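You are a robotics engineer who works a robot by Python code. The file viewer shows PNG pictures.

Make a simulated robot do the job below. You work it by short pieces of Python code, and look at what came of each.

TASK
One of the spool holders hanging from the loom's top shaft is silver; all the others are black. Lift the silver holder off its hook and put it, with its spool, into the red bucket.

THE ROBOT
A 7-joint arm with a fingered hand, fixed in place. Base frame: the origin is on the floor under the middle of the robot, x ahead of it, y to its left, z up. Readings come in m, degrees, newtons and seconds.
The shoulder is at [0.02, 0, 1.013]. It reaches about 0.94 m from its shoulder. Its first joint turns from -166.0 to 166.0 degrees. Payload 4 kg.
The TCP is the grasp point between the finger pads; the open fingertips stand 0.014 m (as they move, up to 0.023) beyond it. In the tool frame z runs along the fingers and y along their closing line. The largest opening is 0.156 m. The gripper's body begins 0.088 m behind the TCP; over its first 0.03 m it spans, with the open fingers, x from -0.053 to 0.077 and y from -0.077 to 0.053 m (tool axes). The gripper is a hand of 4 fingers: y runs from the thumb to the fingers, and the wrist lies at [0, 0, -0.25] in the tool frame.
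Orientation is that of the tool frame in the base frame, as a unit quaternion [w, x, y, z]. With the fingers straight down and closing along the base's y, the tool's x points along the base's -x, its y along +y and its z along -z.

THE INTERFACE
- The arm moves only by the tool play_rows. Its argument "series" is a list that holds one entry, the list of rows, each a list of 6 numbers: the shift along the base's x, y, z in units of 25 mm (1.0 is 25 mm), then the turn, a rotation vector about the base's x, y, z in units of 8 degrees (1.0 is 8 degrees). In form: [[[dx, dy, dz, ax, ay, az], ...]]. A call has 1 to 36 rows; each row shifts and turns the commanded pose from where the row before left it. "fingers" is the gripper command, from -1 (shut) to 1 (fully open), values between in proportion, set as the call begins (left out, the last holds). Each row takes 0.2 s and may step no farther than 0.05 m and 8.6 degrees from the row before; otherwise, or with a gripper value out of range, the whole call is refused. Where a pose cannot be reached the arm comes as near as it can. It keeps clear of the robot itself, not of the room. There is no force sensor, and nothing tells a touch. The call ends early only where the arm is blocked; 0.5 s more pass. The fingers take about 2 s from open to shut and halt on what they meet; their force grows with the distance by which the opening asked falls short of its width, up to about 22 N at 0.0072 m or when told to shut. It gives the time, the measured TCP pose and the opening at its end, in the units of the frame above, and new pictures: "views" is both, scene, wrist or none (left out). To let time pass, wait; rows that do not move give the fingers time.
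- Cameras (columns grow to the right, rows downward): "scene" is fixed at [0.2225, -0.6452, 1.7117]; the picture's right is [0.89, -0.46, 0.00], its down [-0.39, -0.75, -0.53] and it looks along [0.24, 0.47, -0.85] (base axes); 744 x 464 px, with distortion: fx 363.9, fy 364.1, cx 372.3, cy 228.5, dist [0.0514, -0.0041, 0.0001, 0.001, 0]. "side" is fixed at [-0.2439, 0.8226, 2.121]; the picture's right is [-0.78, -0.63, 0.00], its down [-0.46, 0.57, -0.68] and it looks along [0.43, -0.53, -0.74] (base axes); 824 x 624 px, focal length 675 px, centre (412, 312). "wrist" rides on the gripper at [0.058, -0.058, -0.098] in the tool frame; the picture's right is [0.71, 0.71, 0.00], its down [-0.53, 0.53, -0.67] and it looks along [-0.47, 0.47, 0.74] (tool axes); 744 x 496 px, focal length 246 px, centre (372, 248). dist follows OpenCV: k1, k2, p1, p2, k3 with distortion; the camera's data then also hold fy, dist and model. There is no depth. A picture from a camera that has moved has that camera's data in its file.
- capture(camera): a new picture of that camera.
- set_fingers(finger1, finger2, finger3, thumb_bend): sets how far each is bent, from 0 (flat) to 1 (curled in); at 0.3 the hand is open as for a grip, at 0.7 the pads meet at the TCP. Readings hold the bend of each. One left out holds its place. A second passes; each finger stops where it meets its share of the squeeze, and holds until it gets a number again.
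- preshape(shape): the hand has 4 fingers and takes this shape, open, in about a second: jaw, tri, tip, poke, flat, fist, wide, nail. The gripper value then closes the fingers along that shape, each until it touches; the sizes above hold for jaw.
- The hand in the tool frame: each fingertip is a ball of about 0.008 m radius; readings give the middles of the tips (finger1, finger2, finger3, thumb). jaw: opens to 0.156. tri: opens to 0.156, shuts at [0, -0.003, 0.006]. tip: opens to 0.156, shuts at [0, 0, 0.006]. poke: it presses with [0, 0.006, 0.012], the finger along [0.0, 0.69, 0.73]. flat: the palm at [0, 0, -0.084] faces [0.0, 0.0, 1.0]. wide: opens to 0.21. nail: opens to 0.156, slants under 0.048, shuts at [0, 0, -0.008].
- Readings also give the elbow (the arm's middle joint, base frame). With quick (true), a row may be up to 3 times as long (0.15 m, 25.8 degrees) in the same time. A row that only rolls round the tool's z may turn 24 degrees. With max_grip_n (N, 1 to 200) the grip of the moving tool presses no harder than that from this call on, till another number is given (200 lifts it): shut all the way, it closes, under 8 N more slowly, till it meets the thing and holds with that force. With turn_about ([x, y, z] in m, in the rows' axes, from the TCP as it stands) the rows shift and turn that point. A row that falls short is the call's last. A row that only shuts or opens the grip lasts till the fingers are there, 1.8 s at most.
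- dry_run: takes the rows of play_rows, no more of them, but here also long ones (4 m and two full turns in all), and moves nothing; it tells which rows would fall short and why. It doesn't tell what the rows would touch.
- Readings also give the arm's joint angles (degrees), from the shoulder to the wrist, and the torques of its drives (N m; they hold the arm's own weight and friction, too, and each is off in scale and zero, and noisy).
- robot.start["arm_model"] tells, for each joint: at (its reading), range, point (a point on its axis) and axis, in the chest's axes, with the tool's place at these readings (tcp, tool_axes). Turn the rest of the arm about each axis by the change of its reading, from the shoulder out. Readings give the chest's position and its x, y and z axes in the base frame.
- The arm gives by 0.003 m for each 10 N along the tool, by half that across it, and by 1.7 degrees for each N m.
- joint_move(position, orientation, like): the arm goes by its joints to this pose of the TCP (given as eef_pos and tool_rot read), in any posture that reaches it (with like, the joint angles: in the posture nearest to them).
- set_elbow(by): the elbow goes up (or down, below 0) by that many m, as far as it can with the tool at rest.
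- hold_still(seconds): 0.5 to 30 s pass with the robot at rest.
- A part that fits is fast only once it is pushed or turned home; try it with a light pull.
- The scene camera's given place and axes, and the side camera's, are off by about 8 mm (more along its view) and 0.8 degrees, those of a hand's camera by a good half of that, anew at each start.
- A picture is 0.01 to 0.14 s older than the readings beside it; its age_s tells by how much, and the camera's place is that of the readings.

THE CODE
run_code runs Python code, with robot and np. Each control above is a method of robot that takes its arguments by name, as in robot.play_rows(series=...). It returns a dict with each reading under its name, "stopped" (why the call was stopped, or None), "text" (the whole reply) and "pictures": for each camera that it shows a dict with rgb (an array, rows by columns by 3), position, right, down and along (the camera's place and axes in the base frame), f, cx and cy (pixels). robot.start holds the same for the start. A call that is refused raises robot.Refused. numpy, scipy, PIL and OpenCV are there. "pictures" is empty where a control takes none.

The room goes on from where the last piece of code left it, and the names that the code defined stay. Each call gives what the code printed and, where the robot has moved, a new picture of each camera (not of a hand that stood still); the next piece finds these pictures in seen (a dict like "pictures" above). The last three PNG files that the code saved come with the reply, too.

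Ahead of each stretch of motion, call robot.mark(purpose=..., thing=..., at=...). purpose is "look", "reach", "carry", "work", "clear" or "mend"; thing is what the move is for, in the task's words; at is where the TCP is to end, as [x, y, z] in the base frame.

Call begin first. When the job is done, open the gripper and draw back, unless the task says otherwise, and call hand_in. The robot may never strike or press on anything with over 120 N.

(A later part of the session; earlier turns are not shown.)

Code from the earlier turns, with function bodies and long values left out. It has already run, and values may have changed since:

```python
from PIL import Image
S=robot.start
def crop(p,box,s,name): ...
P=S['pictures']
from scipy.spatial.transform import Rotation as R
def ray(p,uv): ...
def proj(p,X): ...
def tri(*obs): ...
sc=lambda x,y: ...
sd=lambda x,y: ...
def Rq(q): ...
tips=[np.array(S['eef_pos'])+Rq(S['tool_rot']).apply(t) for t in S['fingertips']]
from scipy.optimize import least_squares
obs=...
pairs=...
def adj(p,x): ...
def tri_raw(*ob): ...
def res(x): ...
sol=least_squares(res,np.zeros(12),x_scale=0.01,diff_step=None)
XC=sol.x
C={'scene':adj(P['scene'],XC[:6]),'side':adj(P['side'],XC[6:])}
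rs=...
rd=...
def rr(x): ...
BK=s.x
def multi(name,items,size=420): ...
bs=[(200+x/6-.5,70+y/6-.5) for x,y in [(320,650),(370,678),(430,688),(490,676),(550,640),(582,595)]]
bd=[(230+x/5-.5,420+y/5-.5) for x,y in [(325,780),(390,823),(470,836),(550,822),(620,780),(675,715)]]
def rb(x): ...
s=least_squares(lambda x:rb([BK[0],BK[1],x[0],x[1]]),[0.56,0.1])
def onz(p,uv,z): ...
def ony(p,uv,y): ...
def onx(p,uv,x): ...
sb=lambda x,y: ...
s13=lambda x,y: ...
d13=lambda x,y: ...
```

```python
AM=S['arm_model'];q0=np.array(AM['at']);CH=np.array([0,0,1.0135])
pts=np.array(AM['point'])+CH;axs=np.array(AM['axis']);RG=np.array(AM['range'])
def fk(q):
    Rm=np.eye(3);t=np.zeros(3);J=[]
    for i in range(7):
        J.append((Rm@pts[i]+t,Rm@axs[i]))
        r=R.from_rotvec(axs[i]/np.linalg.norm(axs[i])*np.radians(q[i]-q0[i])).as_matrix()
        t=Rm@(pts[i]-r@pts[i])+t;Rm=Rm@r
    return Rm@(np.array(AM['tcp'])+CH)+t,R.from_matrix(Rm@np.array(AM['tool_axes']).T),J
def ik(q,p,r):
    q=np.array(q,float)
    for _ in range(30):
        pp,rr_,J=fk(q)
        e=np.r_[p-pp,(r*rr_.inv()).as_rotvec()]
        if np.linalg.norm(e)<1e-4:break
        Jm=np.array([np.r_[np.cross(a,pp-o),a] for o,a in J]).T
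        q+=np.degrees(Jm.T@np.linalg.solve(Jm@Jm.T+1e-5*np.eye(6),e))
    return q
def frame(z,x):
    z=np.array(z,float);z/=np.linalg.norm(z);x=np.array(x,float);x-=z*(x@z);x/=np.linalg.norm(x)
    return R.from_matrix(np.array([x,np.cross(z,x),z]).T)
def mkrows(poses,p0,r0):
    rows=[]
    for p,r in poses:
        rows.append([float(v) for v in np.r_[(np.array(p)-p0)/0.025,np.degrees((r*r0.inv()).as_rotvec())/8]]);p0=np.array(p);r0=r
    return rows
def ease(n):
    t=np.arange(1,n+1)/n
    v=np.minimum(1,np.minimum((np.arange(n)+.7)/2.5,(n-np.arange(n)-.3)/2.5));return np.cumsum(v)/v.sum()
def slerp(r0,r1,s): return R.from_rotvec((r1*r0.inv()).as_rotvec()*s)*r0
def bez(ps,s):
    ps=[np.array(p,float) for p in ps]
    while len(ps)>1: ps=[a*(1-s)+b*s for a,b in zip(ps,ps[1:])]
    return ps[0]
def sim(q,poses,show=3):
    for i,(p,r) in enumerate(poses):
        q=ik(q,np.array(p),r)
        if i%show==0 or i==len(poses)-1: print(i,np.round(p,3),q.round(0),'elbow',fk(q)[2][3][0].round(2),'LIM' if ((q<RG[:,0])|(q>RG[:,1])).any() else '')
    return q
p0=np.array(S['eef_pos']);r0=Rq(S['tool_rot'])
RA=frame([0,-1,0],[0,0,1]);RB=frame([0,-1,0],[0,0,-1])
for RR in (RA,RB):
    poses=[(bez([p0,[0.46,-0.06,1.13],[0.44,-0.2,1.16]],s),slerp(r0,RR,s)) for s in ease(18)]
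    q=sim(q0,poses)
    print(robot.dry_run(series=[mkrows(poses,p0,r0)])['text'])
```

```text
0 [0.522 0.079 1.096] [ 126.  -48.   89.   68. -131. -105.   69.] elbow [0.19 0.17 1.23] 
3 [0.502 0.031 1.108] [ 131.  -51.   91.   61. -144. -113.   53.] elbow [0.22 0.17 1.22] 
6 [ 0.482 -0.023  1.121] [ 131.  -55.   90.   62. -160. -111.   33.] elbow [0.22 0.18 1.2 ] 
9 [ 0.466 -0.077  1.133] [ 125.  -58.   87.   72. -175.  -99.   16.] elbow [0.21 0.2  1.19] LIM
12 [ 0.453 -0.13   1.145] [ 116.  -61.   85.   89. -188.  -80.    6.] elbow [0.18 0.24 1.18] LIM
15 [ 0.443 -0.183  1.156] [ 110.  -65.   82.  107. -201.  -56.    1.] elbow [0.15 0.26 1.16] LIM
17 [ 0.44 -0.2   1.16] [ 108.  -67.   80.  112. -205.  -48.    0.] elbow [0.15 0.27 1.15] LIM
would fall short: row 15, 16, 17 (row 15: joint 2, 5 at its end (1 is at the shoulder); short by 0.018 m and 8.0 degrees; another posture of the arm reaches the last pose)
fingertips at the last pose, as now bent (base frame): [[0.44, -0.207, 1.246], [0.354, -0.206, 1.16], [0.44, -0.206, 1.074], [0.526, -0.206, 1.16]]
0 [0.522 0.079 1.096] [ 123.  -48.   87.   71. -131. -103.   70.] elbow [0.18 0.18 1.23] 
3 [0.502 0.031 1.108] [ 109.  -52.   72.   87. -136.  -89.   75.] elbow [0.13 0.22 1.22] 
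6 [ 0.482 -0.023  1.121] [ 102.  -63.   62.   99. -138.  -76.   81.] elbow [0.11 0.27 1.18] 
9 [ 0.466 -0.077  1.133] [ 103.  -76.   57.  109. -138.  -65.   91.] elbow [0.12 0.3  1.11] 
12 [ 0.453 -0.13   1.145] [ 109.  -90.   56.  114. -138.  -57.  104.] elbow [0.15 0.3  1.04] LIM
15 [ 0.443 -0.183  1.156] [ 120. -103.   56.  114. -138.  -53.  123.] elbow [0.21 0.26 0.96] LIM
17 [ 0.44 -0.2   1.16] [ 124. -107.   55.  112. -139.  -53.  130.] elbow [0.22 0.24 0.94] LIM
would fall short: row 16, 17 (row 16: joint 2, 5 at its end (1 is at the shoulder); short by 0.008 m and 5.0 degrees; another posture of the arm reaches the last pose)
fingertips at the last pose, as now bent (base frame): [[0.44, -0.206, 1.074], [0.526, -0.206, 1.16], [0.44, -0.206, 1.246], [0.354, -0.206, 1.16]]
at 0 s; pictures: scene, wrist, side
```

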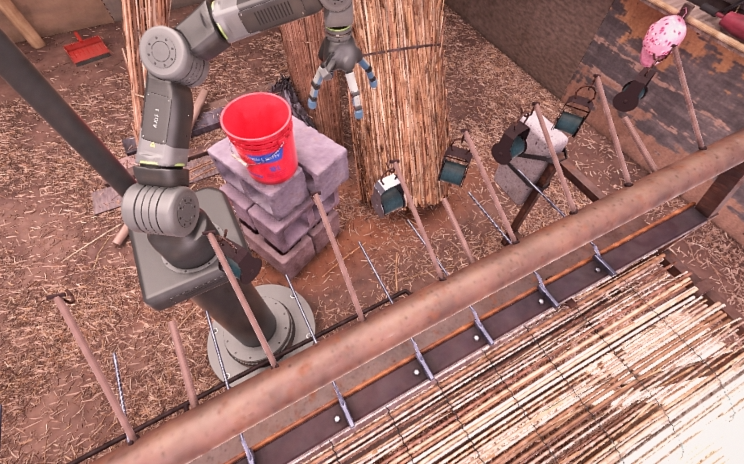

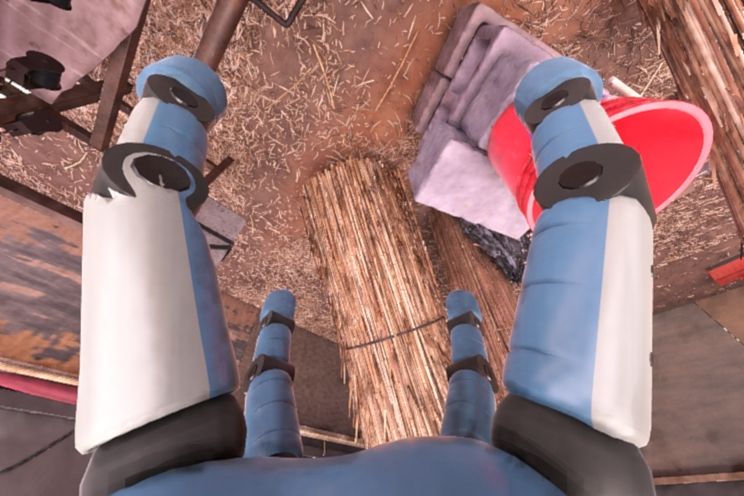

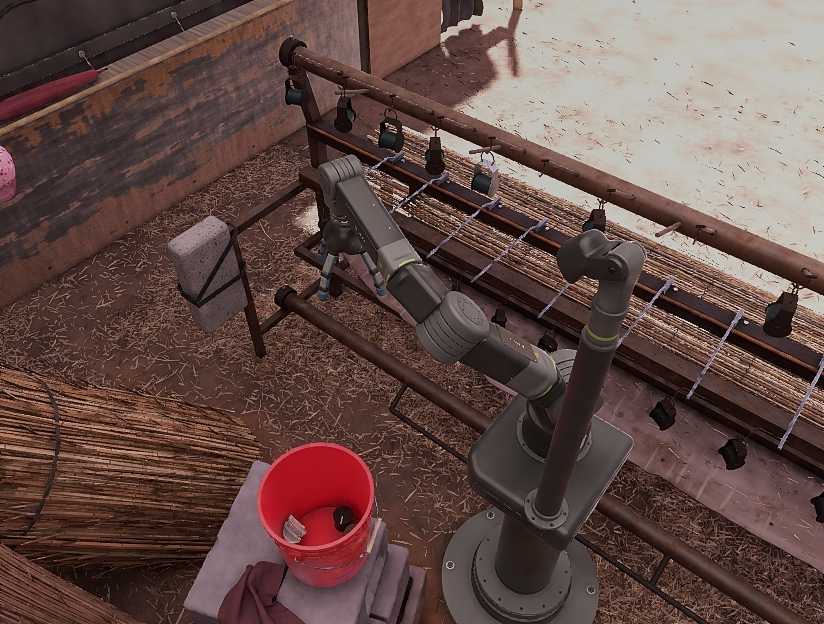

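```python
rng=np.random.default_rng(0)
def wrap(q): return (q+180)%360-180
def sols(p,r,n=300):
    out=[]
    for _ in range(n):
        q=wrap(ik(rng.uniform(RG[:,0],RG[:,1]),np.array(p),r))
        pp,rr_,J=fk(q)
        if np.linalg.norm(pp-p)<1e-3 and (rr_*r.inv()).magnitude()<0.01 and (q>RG[:,0]).all() and (q<RG[:,1]).all():
            out.append((q,J[3][0]))
    return out
def showsols(o,thr=22):
    keep=[]
    for q,e in sorted(o,key=lambda a:-np.min(np.minimum(a[0]-RG[:,0],RG[:,1]-a[0]))):
        if all(np.abs(q-k).max()>thr for k,_ in keep): keep.append((q,e))
    for q,e in sorted(keep,key=lambda a:(a[0][1]>0,a[0][0])): print(q.round(0),e.round(2),'margin',np.min(np.minimum(q-RG[:,0],RG[:,1]-q)).round(0))
print('grasp A');showsols(sols([0.44,-0.292,1.16],RA))
print('bucket');showsols(sols([0.335,0.43,0.62],frame([0,0,-1],[0,-1,0])))
```

```text
grasp A
[-125.  -17. -124.  112.   78.  -97.   32.] [ 0.11 -0.08  1.32] margin 18.0
[119. -51.  88. 112. 130. -44.  18.] [0.17 0.2  1.22] margin 33.0
[ 119.  -53.   87.  112.  -48.   43. -163.] [0.18 0.21 1.21] margin 9.0
[120. -66.  81. 112. 153. -35.   2.] [0.2  0.24 1.15] margin 11.0
[125. -26. 108. 112. 104. -65.  31.] [0.14 0.11 1.3 ] margin 35.0
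[148. -14. 138. 112.  93. -78.  33.] [0.12 0.03 1.32] margin 9.0
[ -61.   39.  -84.  112.  -64.   53. -154.] [0.15 0.16 1.26] margin 2.0
[-60.  64. -98. 112. 149. -36.   5.] [0.2  0.23 1.16] margin 15.0
[-58.  30. -77. 112. 107. -61.  30.] [0.14 0.13 1.29] margin 35.0
[ -58.   74. -103.  112.  -11.   33.  170.] [0.22 0.24 1.11] margin 2.0
[ -54.   87. -110.  112.   17.   34.  147.] [0.24 0.24 1.04] margin 21.0
[ -50.   95. -116.  112. -146.  -37.  -46.] [0.25 0.23 1.  ] margin 18.0
[ -47.  101. -120.  112.   44.   41.  127.] [0.26 0.22 0.97] margin 14.0
[-37.  15. -48. 112.  94. -76.  33.] [0.12 0.04 1.32] margin 35.0
[ -36.  116. -134.  112. -114.  -55.  -66.] [0.28 0.16 0.89] margin 2.0
[  3.  11.  -2. 112.  87. -85.  33.] [ 0.12 -0.01  1.33] margin 30.0
[ 48.  15.  47. 112.  80. -94.  32.] [ 0.11 -0.06  1.32] margin 21.0
[  68.   28.   74.  112.   69. -107.   28.] [ 0.11 -0.14  1.3 ] margin 8.0
bucket
[  90.  -76.  127.   87. -109.  -55.   14.] [0.05 0.32 1.07] margin 8.0
[  95.  -70.  136.   87.   61.   49. -162.] [0.07 0.31 1.1 ] margin 6.0
[ 156.  -69. -138.   87.  122.  -47.   89.] [0.3  0.15 1.1 ] margin 8.0
[ 158.  -71. -135.   87.  -62.   49.  -90.] [0.3  0.14 1.09] margin 6.0
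[-102.  112.  -90.   87.  -68.  -89.   15.] [-0.01  0.3   0.89] margin 6.0
[-98.  89. -68.  87. -92. -68.  11.] [0.01 0.33 1.  ] margin 29.0
[ -86.   71.  -45.   87.   62.   50. -163.] [0.07 0.31 1.09] margin 5.0
[ -84.   69.  -42.   87. -122.  -47.   19.] [0.08 0.31 1.1 ] margin 42.0
[ -74.   63.  -28.   87.   40.   40. -152.] [0.12 0.29 1.13] margin 15.0
[ -70.   61.  -21.   87. -149.  -38.   33.] [0.14 0.28 1.14] margin 15.0
[ -54.   59.    0.   87.   -0.   34. -126.] [0.2  0.24 1.15] margin 21.0
[ -43.   60.   15.   87.  -23.   36. -111.] [0.23 0.21 1.15] margin 19.0
[-34.  63.  27.  87. 141. -40.  79.] [0.26 0.18 1.13] margin 23.0
[-24.  69.  41.  87. -57.  47. -92.] [0.3  0.15 1.11] margin 8.0
[-19.  74.  50.  87. 113. -53.  92.] [0.31 0.13 1.08] margin 44.0
[ -9.  91.  70.  87.  89. -70.  96.] [0.34 0.08 0.99] margin 27.0
at 0 s; pictures: none, as the robot has not moved
```

```python
def gframe(pitch,yaw,up=True):
    r=R.from_euler('z',yaw,degrees=True)*R.from_euler('x',pitch,degrees=True)
    return r*(RA if up else RB)
H=np.array([0.44,-0.298,1.16])
for up in (True,False):
  for pitch,yaw in [(0,0),(0,8),(5,0),(5,8),(10,0),(15,0),(20,0)]:
    RR=gframe(pitch,yaw,up);zt=RR.apply([0,0,1]);g=H-0.006*zt
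    poses=[(bez([p0,[0.46,-0.06,1.13],g-0.09*zt],s),slerp(r0,RR,s)) for s in ease(18)]
    poses+=[(g-0.09*zt*(1-s),RR) for s in ease(6)]+[(g+[0,0.01,0.018],RR),(g+[0,0.04,0.02],RR)]
    t=robot.dry_run(series=[mkrows(poses,p0,r0)])
    print(up,pitch,yaw,t['text'].split('\n')[0])
print(t.keys())
```

```text
True 0 0 would fall short: row 15, 16, 17 (row 15: joint 2, 5 at its end (1 is at the shoulder); short by 0.019 m and 8.0 degrees; another posture of the arm reaches the last pose)
True 0 8 would fall short: row 15, 16, 18 (row 15: joint 2, 5 at its end (1 is at the shoulder); short by 0.009 m and 4.0 degrees; another posture of the arm reaches the last pose)
True 5 0 would fall short: row 17 (row 17: joint 2, 5 at its end (1 is at the shoulder); short by 0.012 m and 5.0 degrees; another posture of the arm reaches the last pose)
True 5 8 every row is in reach
True 10 0 every row is in reach
True 15 0 every row is in reach
True 20 0 every row is in reach
False 0 0 would fall short: row 16, 17 (row 16: joint 2, 5 at its end (1 is at the shoulder); short by 0.008 m and 4.0 degrees; another posture of the arm reaches the last pose)
False 0 8 would fall short: row 17 (row 17: joint 2, 5 at its end (1 is at the shoulder); short by 0.01 m and 4.0 degrees; another posture of the arm reaches the last pose)
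False 5 0 every row is in reach
False 5 8 every row is in reach
False 10 0 every row is in reach
False 15 0 every row is in reach
False 20 0 every row is in reach
dict_keys(['stopped', 'text', 'every row is in reach', 'fingertips at the last pose, as now bent (base frame)', 'pictures'])
at 0 s; pictures: scene, wrist, side
```

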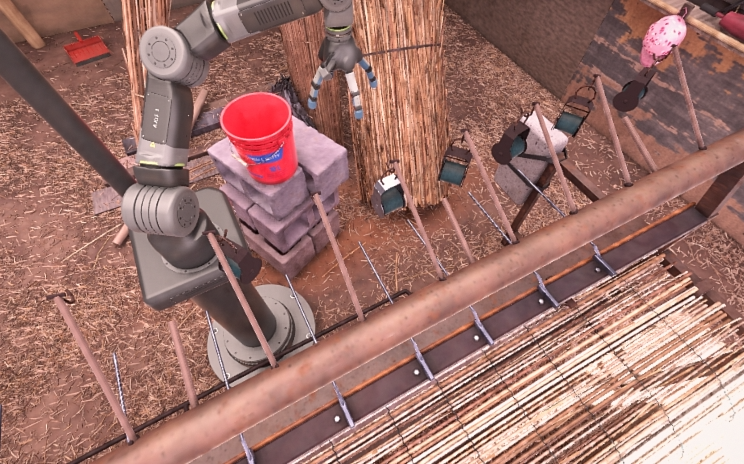

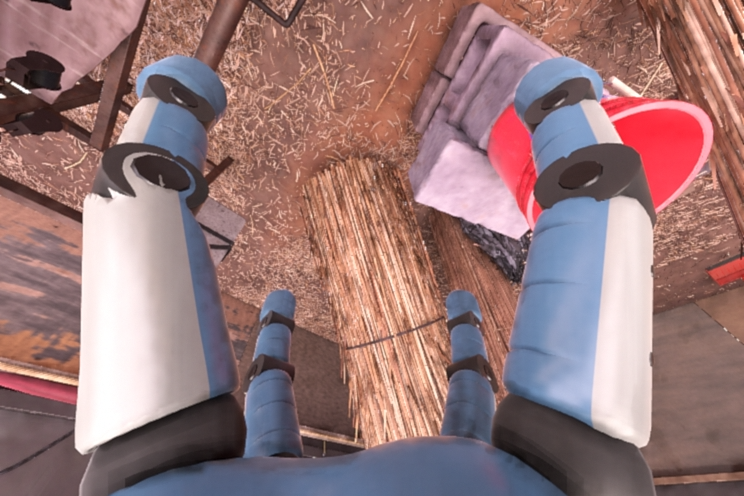

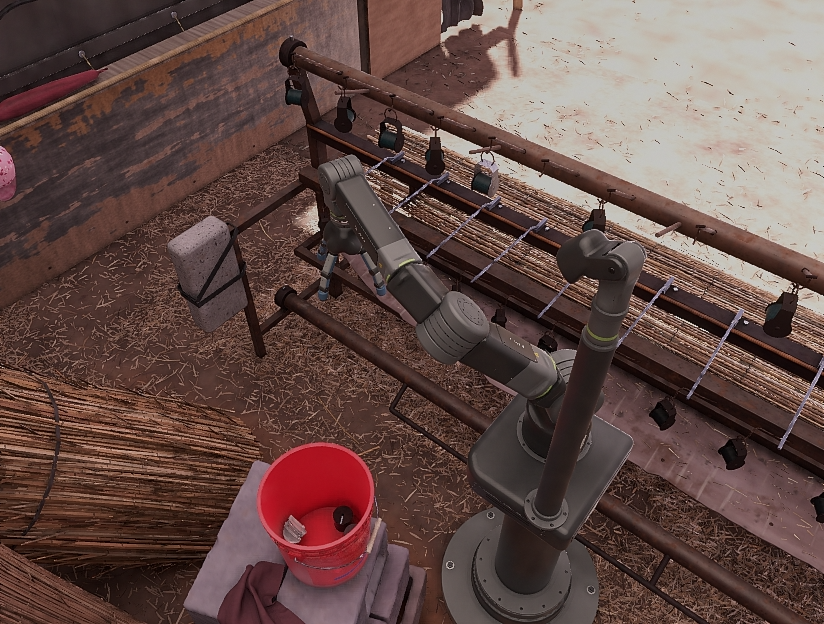

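```python
def margin(q): return np.minimum(q-RG[:,0],RG[:,1]-q)
def best(q,p,r):
    q=ik(q,np.array(p),r);bq=q;bm=margin(q).min()
    for sg in(1,-1):
        qq=q.copy()
        for _ in range(40):
            pp,rr_,J=fk(qq);Jm=np.array([np.r_[np.cross(a,pp-o),a] for o,a in J]).T
            n=np.linalg.svd(Jm)[2][-1];n*=np.sign(n[1])*sg
            qq=ik(qq+2*n,np.array(p),r)
            if margin(qq).min()>bm:bm=margin(qq).min();bq=qq
    return bq.round(0),round(bm,1)
for pitch,yaw in [(6,4),(8,4),(10,4),(12,4)]:
    RR=gframe(pitch,yaw);zt=RR.apply([0,0,1]);g=H-0.013*zt
    print(pitch,yaw,[best([120,-82,70,112,-160,-35,-30],p,RR) for p in (g-0.08*zt,g,g+[0,0.04,0.02])])
RR=gframe(9,4);zt=RR.apply([0,0,1]);g=H-0.013*zt
for xd in ([0,-1,0],[-1,-1,0],[-1,0,0],[1,-1,0]):
    RD=frame([0,0,-1],xd)
    poses=[(bez([p0,[0.46,-0.06,1.13],g-0.08*zt],s),slerp(r0,RR,s)) for s in ease(8)]
    poses+=[(g,RR),(g+[0,0.04,0.02],RR)]
    poses+=[(bez([g+[0,0.04,0.02],[0.47,0.0,1.15],[0.36,0.42,1.1],[0.335,0.43,0.92]],s),slerp(RR,RD,s)) for s in ease(16)]
    poses+=[([0.335,0.43,z],RD) for z in (0.8,0.7,0.62)]
    print(xd,robot.dry_run(series=[mkrows(poses,p0,r0)])['text'].split('\n')[0])
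```

```text
6 4 [(array([ 113.,  -84.,   65.,  114., -163.,  -43.,  -38.]), np.float64(-0.2)), (array([ 123.,  -80.,   69.,  114., -159.,  -33.,  -41.]), np.float64(3.5)), (array([ 118.,  -81.,   65.,  113., -161.,  -39.,  -41.]), np.float64(2.6))]
8 4 [(array([ 113.,  -83.,   64.,  113., -162.,  -44.,  -40.]), np.float64(1.2)), (array([ 123.,  -79.,   68.,  113., -158.,  -34.,  -43.]), np.float64(4.9)), (array([ 119.,  -80.,   65.,  112., -160.,  -40.,  -43.]), np.float64(3.8))]
10 4 [(array([ 114.,  -81.,   63.,  112., -160.,  -46.,  -42.]), np.float64(2.6)), (array([ 123.,  -78.,   67.,  112., -157.,  -36.,  -45.]), np.float64(6.1)), (array([ 119.,  -79.,   64.,  111., -158.,  -42.,  -45.]), np.float64(5.0))]
12 4 [(array([ 114.,  -80.,   62.,  111., -159.,  -48.,  -44.]), np.float64(3.9)), (array([ 123.,  -77.,   67.,  111., -155.,  -38.,  -47.]), np.float64(7.3)), (array([ 119.,  -78.,   63.,  110., -157.,  -44.,  -47.]), np.float64(6.1))]
[0, -1, 0] would fall short: row 24 (row 24: the arm would meet the robot's body; short by 0.036 m and 5.0 degrees; another posture of the arm reaches the last pose)
[-1, -1, 0] would fall short: row 25 (row 25: the arm would meet the robot's body; short by 0.025 m and 4.0 degrees; another posture of the arm reaches the last pose)
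[-1, 0, 0] would fall short: row 18, 19, 20, 21, 26 (row 18: joint 5, 6 at its end (1 is at the shoulder); short by 0.064 m and 8.0 degrees; another posture of the arm reaches the last pose)
[1, -1, 0] would fall short: row 24, 25, 26, 27, 28, 29 (row 24: the arm would meet the robot's body; short by 0.027 m and 4.0 degrees; another posture of the arm reaches the last pose)
at 0 s; pictures: scene, wrist, side
```

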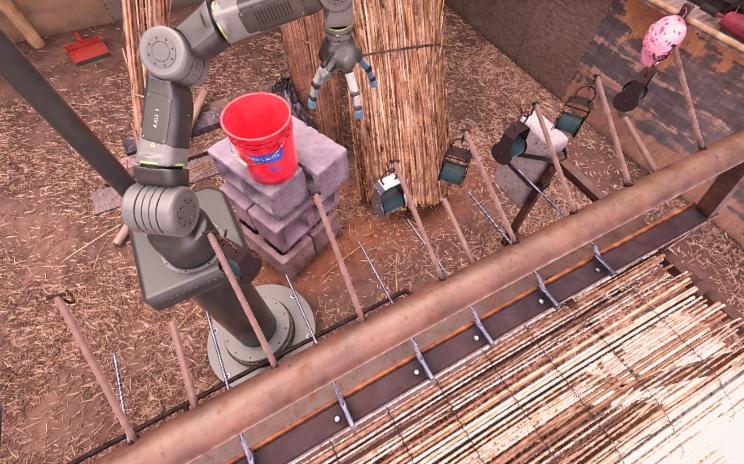

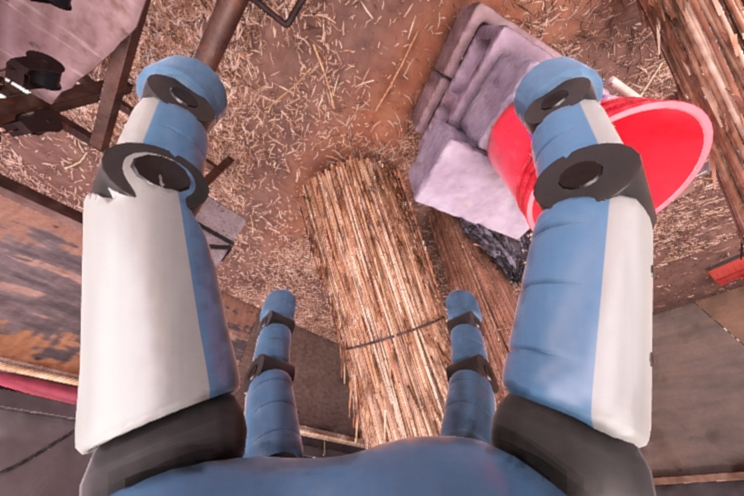

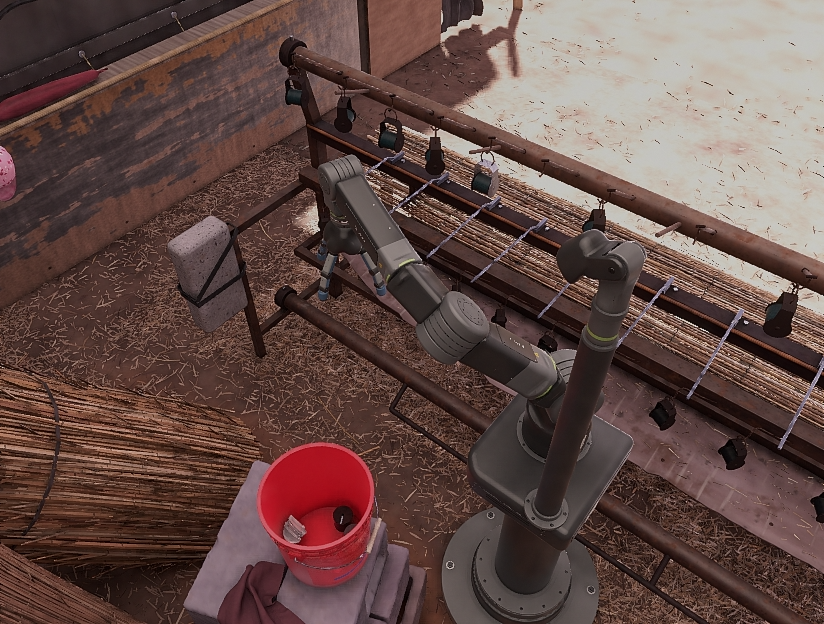

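```python
print('mast base',tri((C['scene'],(128,188)),(C['side'],(547,510))))
RD=frame([0,0,-1],[0,-1,0])
qg=np.array([119.,-79.,64.,111.,-158.,-42.,-45.])
poses=[(bez([g+[0,0.04,0.02],[0.47,0.0,1.15],[0.36,0.42,1.1],[0.335,0.43,0.92]],s),slerp(RR,RD,s)) for s in ease(16)]+[([0.335,0.43,z],RD) for z in (0.8,0.7,0.62)]
sim(qg,poses,2)
pre=[(bez([p0,[0.46,-0.06,1.13],g-0.08*zt],s),slerp(r0,RR,s)) for s in ease(8)]+[(g,RR),(g+[0,0.04,0.02],RR)]
for name,ctrl in [('low',[[0.47,-0.05,1.15],[0.45,0.2,0.95],[0.335,0.43,0.92]]),('wide',[[0.47,-0.05,1.17],[0.6,0.3,1.0],[0.335,0.43,0.92]]),('straight',[[0.44,-0.1,1.17],[0.335,0.43,0.93]])]:
  for xd in ([0,-1,0],[1,-1,0],[-1,-1,0]):
    RD=frame([0,0,-1],xd)
    poses=pre+[(bez([g+[0,0.04,0.02]]+ctrl,s),slerp(RR,RD,s)) for s in ease(16)]
    poses+=[([0.335,0.43,z],RD) for z in (0.8,0.7,0.62)]
    print(name,xd,robot.dry_run(series=[mkrows(poses,p0,r0)])['text'].split('\n')[0])
```

```text
mast base (array([-0.0712,  0.2002,  0.9157]), [0.0012, 0.0012])
0 [ 0.441 -0.23   1.18 ] [ 118.  -80.   64.  110. -158.  -44.  -44.] elbow [0.2  0.27 1.09] 
2 [ 0.444 -0.133  1.167] [ 110.  -79.   62.  104. -158.  -63.  -42.] elbow [0.16 0.29 1.09] 
4 [ 0.436 -0.007  1.148] [ 102.  -77.   61.   94. -156.  -84.  -37.] elbow [0.12 0.3  1.1 ] 
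6 [0.419 0.12  1.122] [  97.  -75.   62.   83. -150. -103.  -27.] elbow [0.09 0.3  1.11] 
8 [0.396 0.238 1.089] [  94.  -74.   65.   73. -138. -115.  -12.] elbow [0.08 0.31 1.12] 
10 [0.372 0.335 1.045] [  91.  -74.   69.   68. -124. -118.    3.] elbow [0.06 0.31 1.12] LIM
12 [0.35  0.403 0.989] [  86.  -76.   73.   73. -111. -112.   13.] elbow [0.03 0.31 1.1 ] 
14 [0.337 0.429 0.931] [  80.  -78.   77.   84. -102. -104.   13.] elbow [0.   0.32 1.09] 
16 [0.335 0.43  0.8  ] [ 77. -88.  87.  92. -92. -93.  11.] elbow [-0.02  0.33  1.03] LIM
18 [0.335 0.43  0.62 ] [  79. -101.  101.   87.  -80.  -79.   12.] elbow [-0.01  0.32  0.95] LIM
low [0, -1, 0] would fall short: row 23, 24, 25, 26, 27, 28, 29 (row 23: the arm would meet the robot's body; short by 0.007 m and 1.0 degrees; another posture of the arm reaches the last pose)
low [1, -1, 0] would fall short: row 21, 23, 24, 25, 26, 27, 28, 29 (row 21: the arm would meet the robot's body; short by 0.038 m and 4.0 degrees; another posture of the arm reaches the last pose)
low [-1, -1, 0] would fall short: row 24, 25, 26, 27, 28, 29 (row 24: the arm would meet the robot's body; short by 0.009 m and 1.0 degrees; another posture of the arm reaches the last pose)
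wide [0, -1, 0] would fall short: row 25 (row 25: the arm would meet the robot's body; short by 0.023 m and 2.0 degrees; another posture of the arm reaches the last pose)
wide [1, -1, 0] would fall short: row 25 (row 25: the arm would meet the robot's body; short by 0.029 m and 3.0 degrees; another posture of the arm reaches the last pose)
wide [-1, -1, 0] would fall short: row 25 (row 25: the arm would meet the robot's body; short by 0.013 m and 1.0 degrees; another posture of the arm reaches the last pose)
straight [0, -1, 0] would fall short: row 24, 25, 26, 27, 28, 29 (row 24: the arm would meet the robot's body; short by 0.039 m and 3.0 degrees; another posture of the arm reaches the last pose)
straight [1, -1, 0] would fall short: row 23, 24, 25, 26, 27, 28, 29 (row 23: the arm would meet the robot's body; short by 0.025 m and 2.0 degrees; another posture of the arm reaches the last pose)
straight [-1, -1, 0] would fall short: row 24, 25, 26, 27, 28, 29 (row 24: the arm would meet the robot's body; short by 0.01 m and 1.0 degrees; another posture of the arm reaches the last pose)
at 0 s; pictures: scene, wrist, side
```

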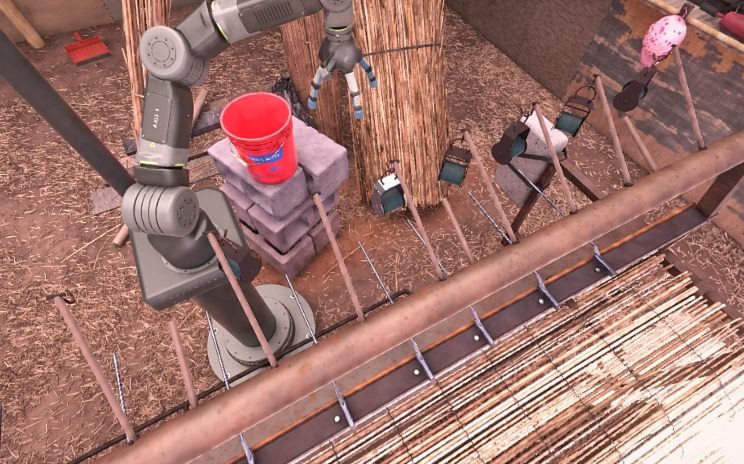

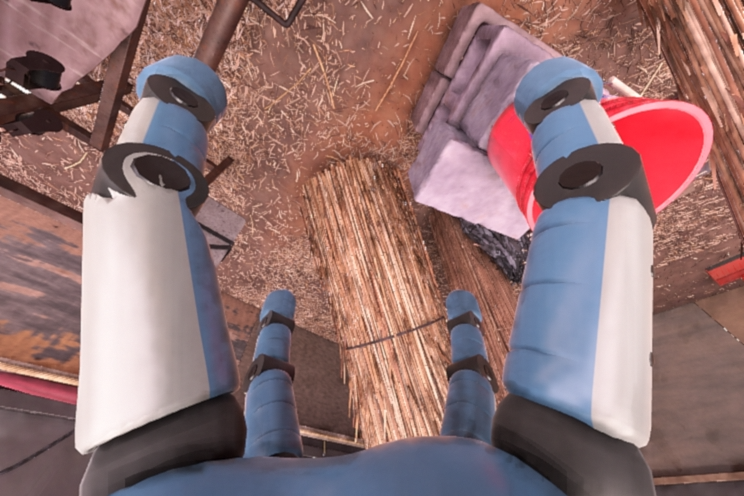

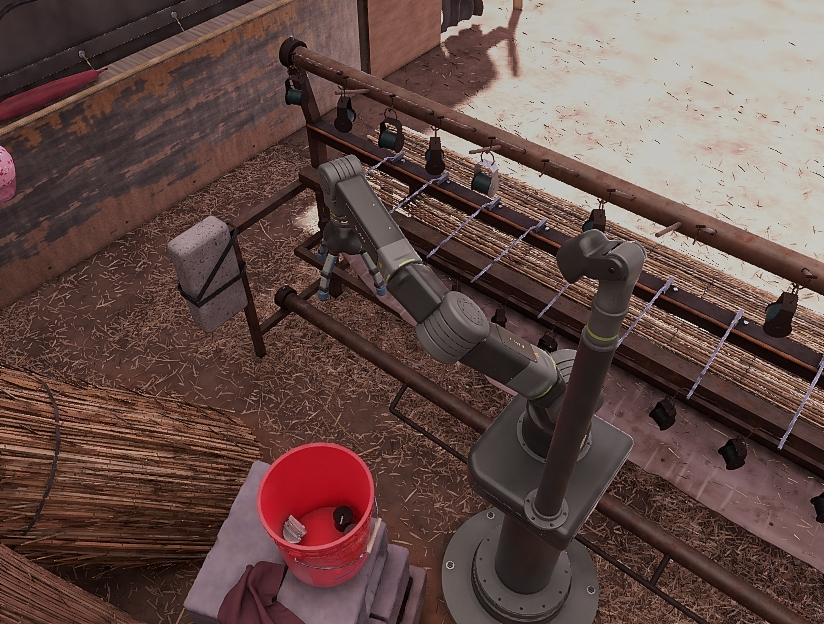

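```python
def dframe(yaw,pitch=90): return gframe(pitch,yaw)
for name,ctrl in [('w1',[[0.47,-0.05,1.17],[0.62,0.35,0.95],[0.345,0.435,0.89]]),('w2',[[0.46,0.0,1.17],[0.5,0.42,0.98],[0.345,0.435,0.89]])]:
  for yaw,pitch in [(0,90),(-30,90),(-45,90),(-60,90),(-45,83),(-70,83),(0,83)]:
    RD=dframe(yaw,pitch);RE=dframe(yaw)
    poses=pre+[(bez([g+[0,0.04,0.02]]+ctrl,s),slerp(RR,RD,s)) for s in ease(20)]
    poses+=[([0.34,0.43,z],slerp(RD,RE,k)) for z,k in ((0.84,.2),(0.79,.5),(0.74,.8),(0.68,1),(0.61,1))]
    print(name,yaw,pitch,robot.dry_run(series=[mkrows(poses,p0,r0)])['text'].split('\n')[0])
```

```text
w1 0 90 would fall short: row 29 (row 29: the arm would meet the robot's body; short by 0.01 m and 1.0 degrees; another posture of the arm reaches the last pose)
w1 -30 90 would fall short: row 29 (row 29: the arm would meet the robot's body; short by 0.005 m and 1.0 degrees; another posture of the arm reaches the last pose)
w1 -45 90 would fall short: row 29 (row 29: the arm would meet the robot's body; short by 0.004 m and 0.0 degrees; another posture of the arm reaches the last pose)
w1 -60 90 would fall short: row 30 (row 30: the arm would meet the robot's body; short by 0.012 m and 1.0 degrees; another posture of the arm reaches the last pose)
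w1 -45 83 every row is in reach
w1 -70 83 would fall short: row 20, 21, 22, 23, 24, 25 (row 20: joint 5, 6 at its end (1 is at the shoulder); short by 0.009 m and 1.0 degrees; another posture of the arm reaches the last pose)
w1 0 83 would fall short: row 30 (row 30: the arm would meet the robot's body; short by 0.012 m and 1.0 degrees; another posture of the arm reaches the last pose)
w2 0 90 would fall short: row 29 (row 29: the arm would meet the robot's body; short by 0.015 m and 2.0 degrees; another posture of the arm reaches the last pose)
w2 -30 90 would fall short: row 29 (row 29: the arm would meet the robot's body; short by 0.01 m and 2.0 degrees; another posture of the arm reaches the last pose)
w2 -45 90 would fall short: row 29 (row 29: the arm would meet the robot's body; short by 0.006 m and 1.0 degrees; another posture of the arm reaches the last pose)
w2 -60 90 would fall short: row 30 (row 30: the arm would meet the robot's body; short by 0.007 m and 1.0 degrees; another posture of the arm reaches the last pose)
w2 -45 83 every row is in reach
w2 -70 83 would fall short: row 20, 21, 22, 23, 24, 25 (row 20: joint 5, 6 at its end (1 is at the shoulder); short by 0.039 m and 4.0 degrees; another posture of the arm reaches the last pose)
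w2 0 83 would fall short: row 30 (row 30: the arm would meet the robot's body; short by 0.008 m and 1.0 degrees; another posture of the arm reaches the last pose)
at 0 s; pictures: scene, wrist, side
```

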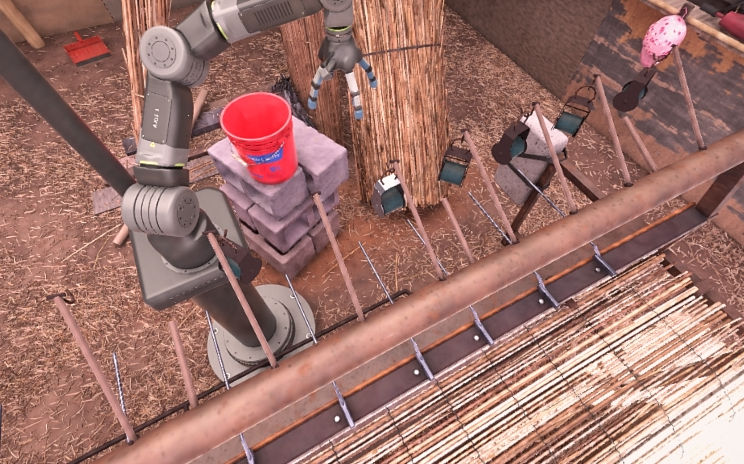

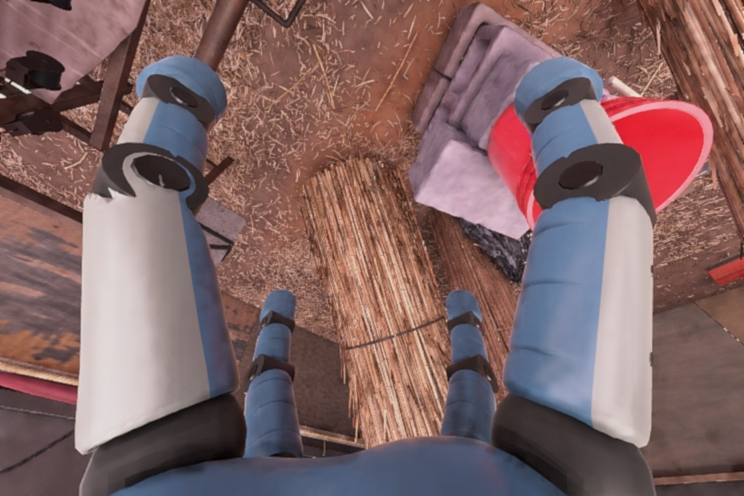

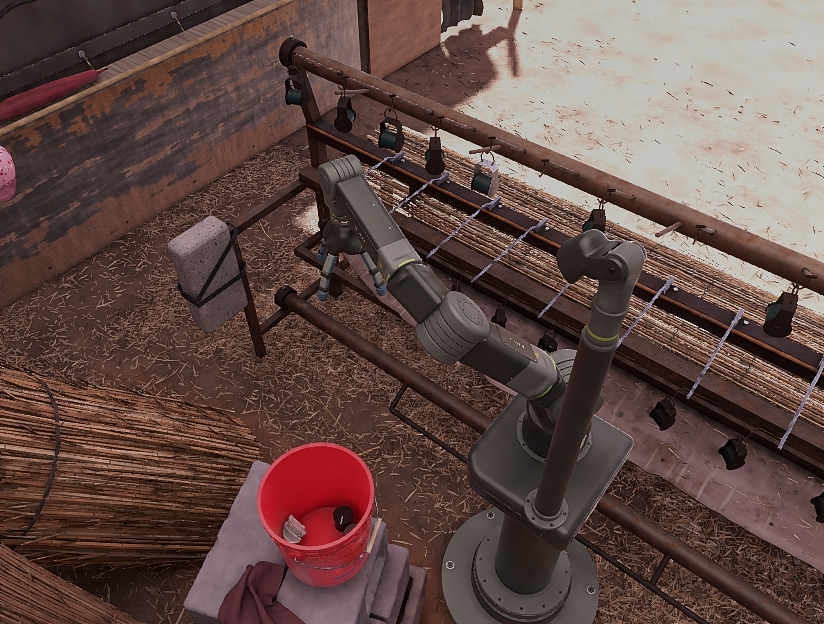

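```python
RR=gframe(9,4);zt=RR.apply([0,0,1]);g=H-0.013*zt;pg=g-0.075*zt
robot.mark(purpose='reach',thing='silver spool holder',at=[float(v) for v in g])
o=robot.preshape(shape='tip');print(o['text'])
poses=[(bez([p0,[0.47,-0.04,1.14],pg-0.06*zt,pg],s),slerp(r0,RR,s)) for s in ease(19)]
rows=mkrows(poses,p0,r0);print(np.linalg.norm(np.array(rows)[:,:3],axis=1).max(),np.linalg.norm(np.array(rows)[:,3:],axis=1).max())
d=robot.dry_run(series=[rows]);print(d['text'])
if 'every row' in d['text']:
    o=robot.play_rows(series=[rows],fingers=0.15);print(o['text']);cp,cr=poses[-1]
```

```text
time: 0.9
eef_pos: [0.5244, 0.0844, 1.095]
tool_rot: [0.0, -0.001, 1.0, 0.0]
grip_width: 0.156
shape: tip
bend: [0.08, 0.3, 0.08, 0.21]
fingertips: [[0.1126, 0.0, -0.0092], [-0.0003, 0.086, 0.0054], [-0.1122, -0.0002, -0.0093], [0.0002, -0.0858, 0.0065]]
joint angles: [124.9, -47.9, 89.0, 69.6, -130.1, -104.2, 69.9]
joint torques: [-0.21, 15.3, -5.9, -4.53, -0.01, 0.11, -0.06]
elbow: [0.189, 0.1776, 1.2345]
chest position: [-0.0003, 0.0005, 1.0137]
chest axes: [[1.0, 0.0, 0.0], [0.0, 1.0, 0.0], [0.0, 0.0, 1.0]]
0.9907243712026433 0.8682314475649148
every row is in reach
fingertips at the last pose, as now bent (base frame): [[0.435, -0.22, 1.285], [0.349, -0.224, 1.173], [0.432, -0.185, 1.064], [0.52, -0.212, 1.172]]
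time: 5.2
eef_pos: [0.4349, -0.2107, 1.1734]
tool_rot: [0.444, 0.557, -0.517, 0.475]
grip_width: 0.0896
shape: tip
bend: [0.0, 0.47, 0.0, 0.47]
fingertips: [[0.1142, -0.0002, -0.0121], [0.0007, 0.0526, 0.0062], [-0.115, -0.0001, -0.0124], [0.0005, -0.0526, 0.007]]
joint angles: [112.8, -79.7, 65.2, 112.8, -164.7, -43.6, -38.5]
joint torques: [-0.54, 12.27, -7.33, -2.61, -0.82, 1.13, -0.07]
elbow: [0.1748, 0.2801, 1.0878]
joints allow a turn about the tool's z of: [210.0, -130.0]
chest position: [-0.0003, 0.0005, 1.0137]
chest axes: [[1.0, 0.0, 0.0], [0.0, 1.0, 0.0], [0.0, 0.0, 1.0]]
at 5 s; pictures: scene, wrist, side
```

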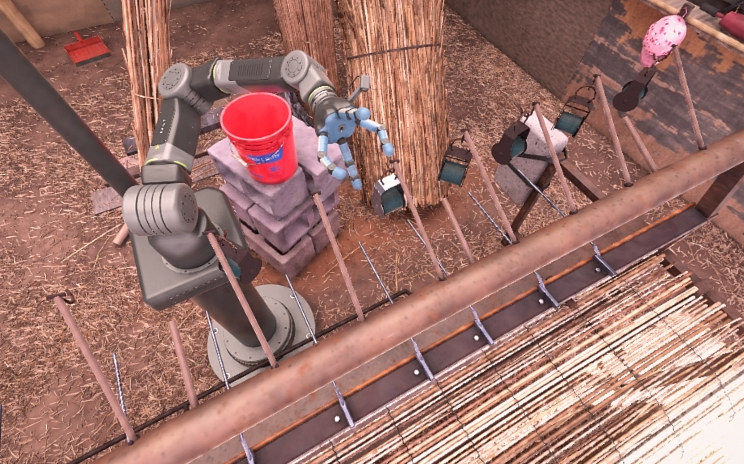

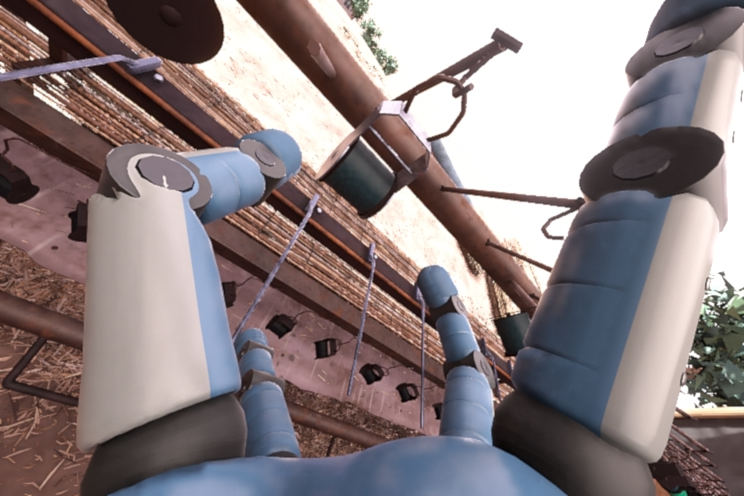

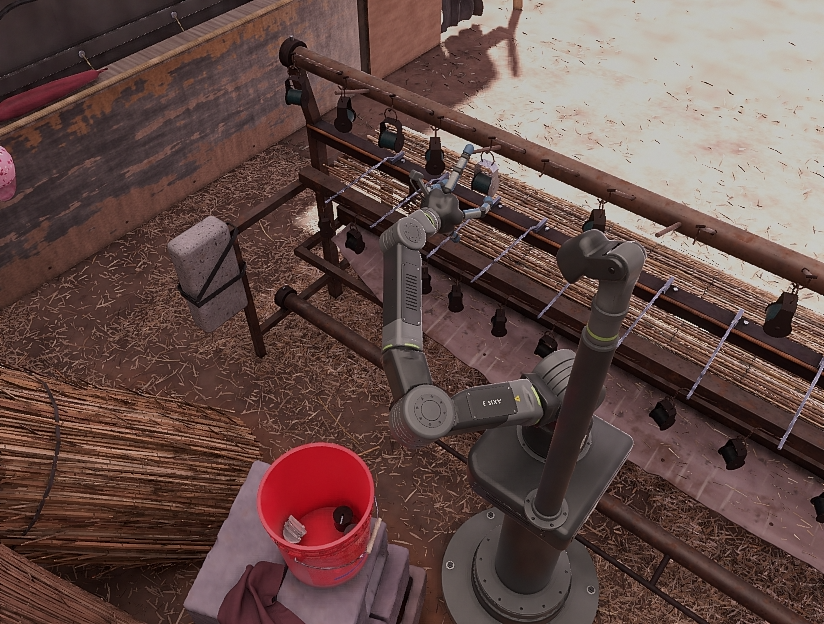

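```python
P1=dict(seen);o1=o
tips1=[np.array(o['eef_pos'])+Rq(o['tool_rot']).apply(t) for t in o['fingertips']]
for t in tips1: print(t.round(4),proj(C['scene'],t).round(1),proj(C['side'],t).round(1),proj(P1['wrist'],t).round(1))
crop(P1['wrist'],(300,10,540,230),5,'a.png')
crop(P1['scene'],(310,110,430,230),8,'b.png')
crop(P1['side'],(410,125,530,245),8,'c.png')
print({k:v for k,v in P1['wrist'].items() if k!='rgb'})
```

```text
[ 0.4359 -0.2164  1.2881] [365.6 114.9] [470.1 148.3] [679.8  35.9]
[ 0.3829 -0.2207  1.1733] [342.5 173.1] [487.2 200. ] [430.7 279.5]
[ 0.4325 -0.1808  1.0617] [358.  185.6] [456.1 237.7] [255.2 341.7]
[ 0.4879 -0.2139  1.1726] [388.9 152.1] [447.7 183.5] [286.7 166. ]
{'position': array([ 0.4869, -0.1203,  1.2459]), 'right': array([-0.6948, -0.1588,  0.7014]), 'down': array([-0.5794,  0.7013, -0.4152]), 'along': array([-0.426 , -0.695 , -0.5793]), 'f': 245.5, 'cx': 372.0, 'cy': 248.0, 'age_s': 0.046}
at 5 s; pictures: a.png, b.png, c.png
```

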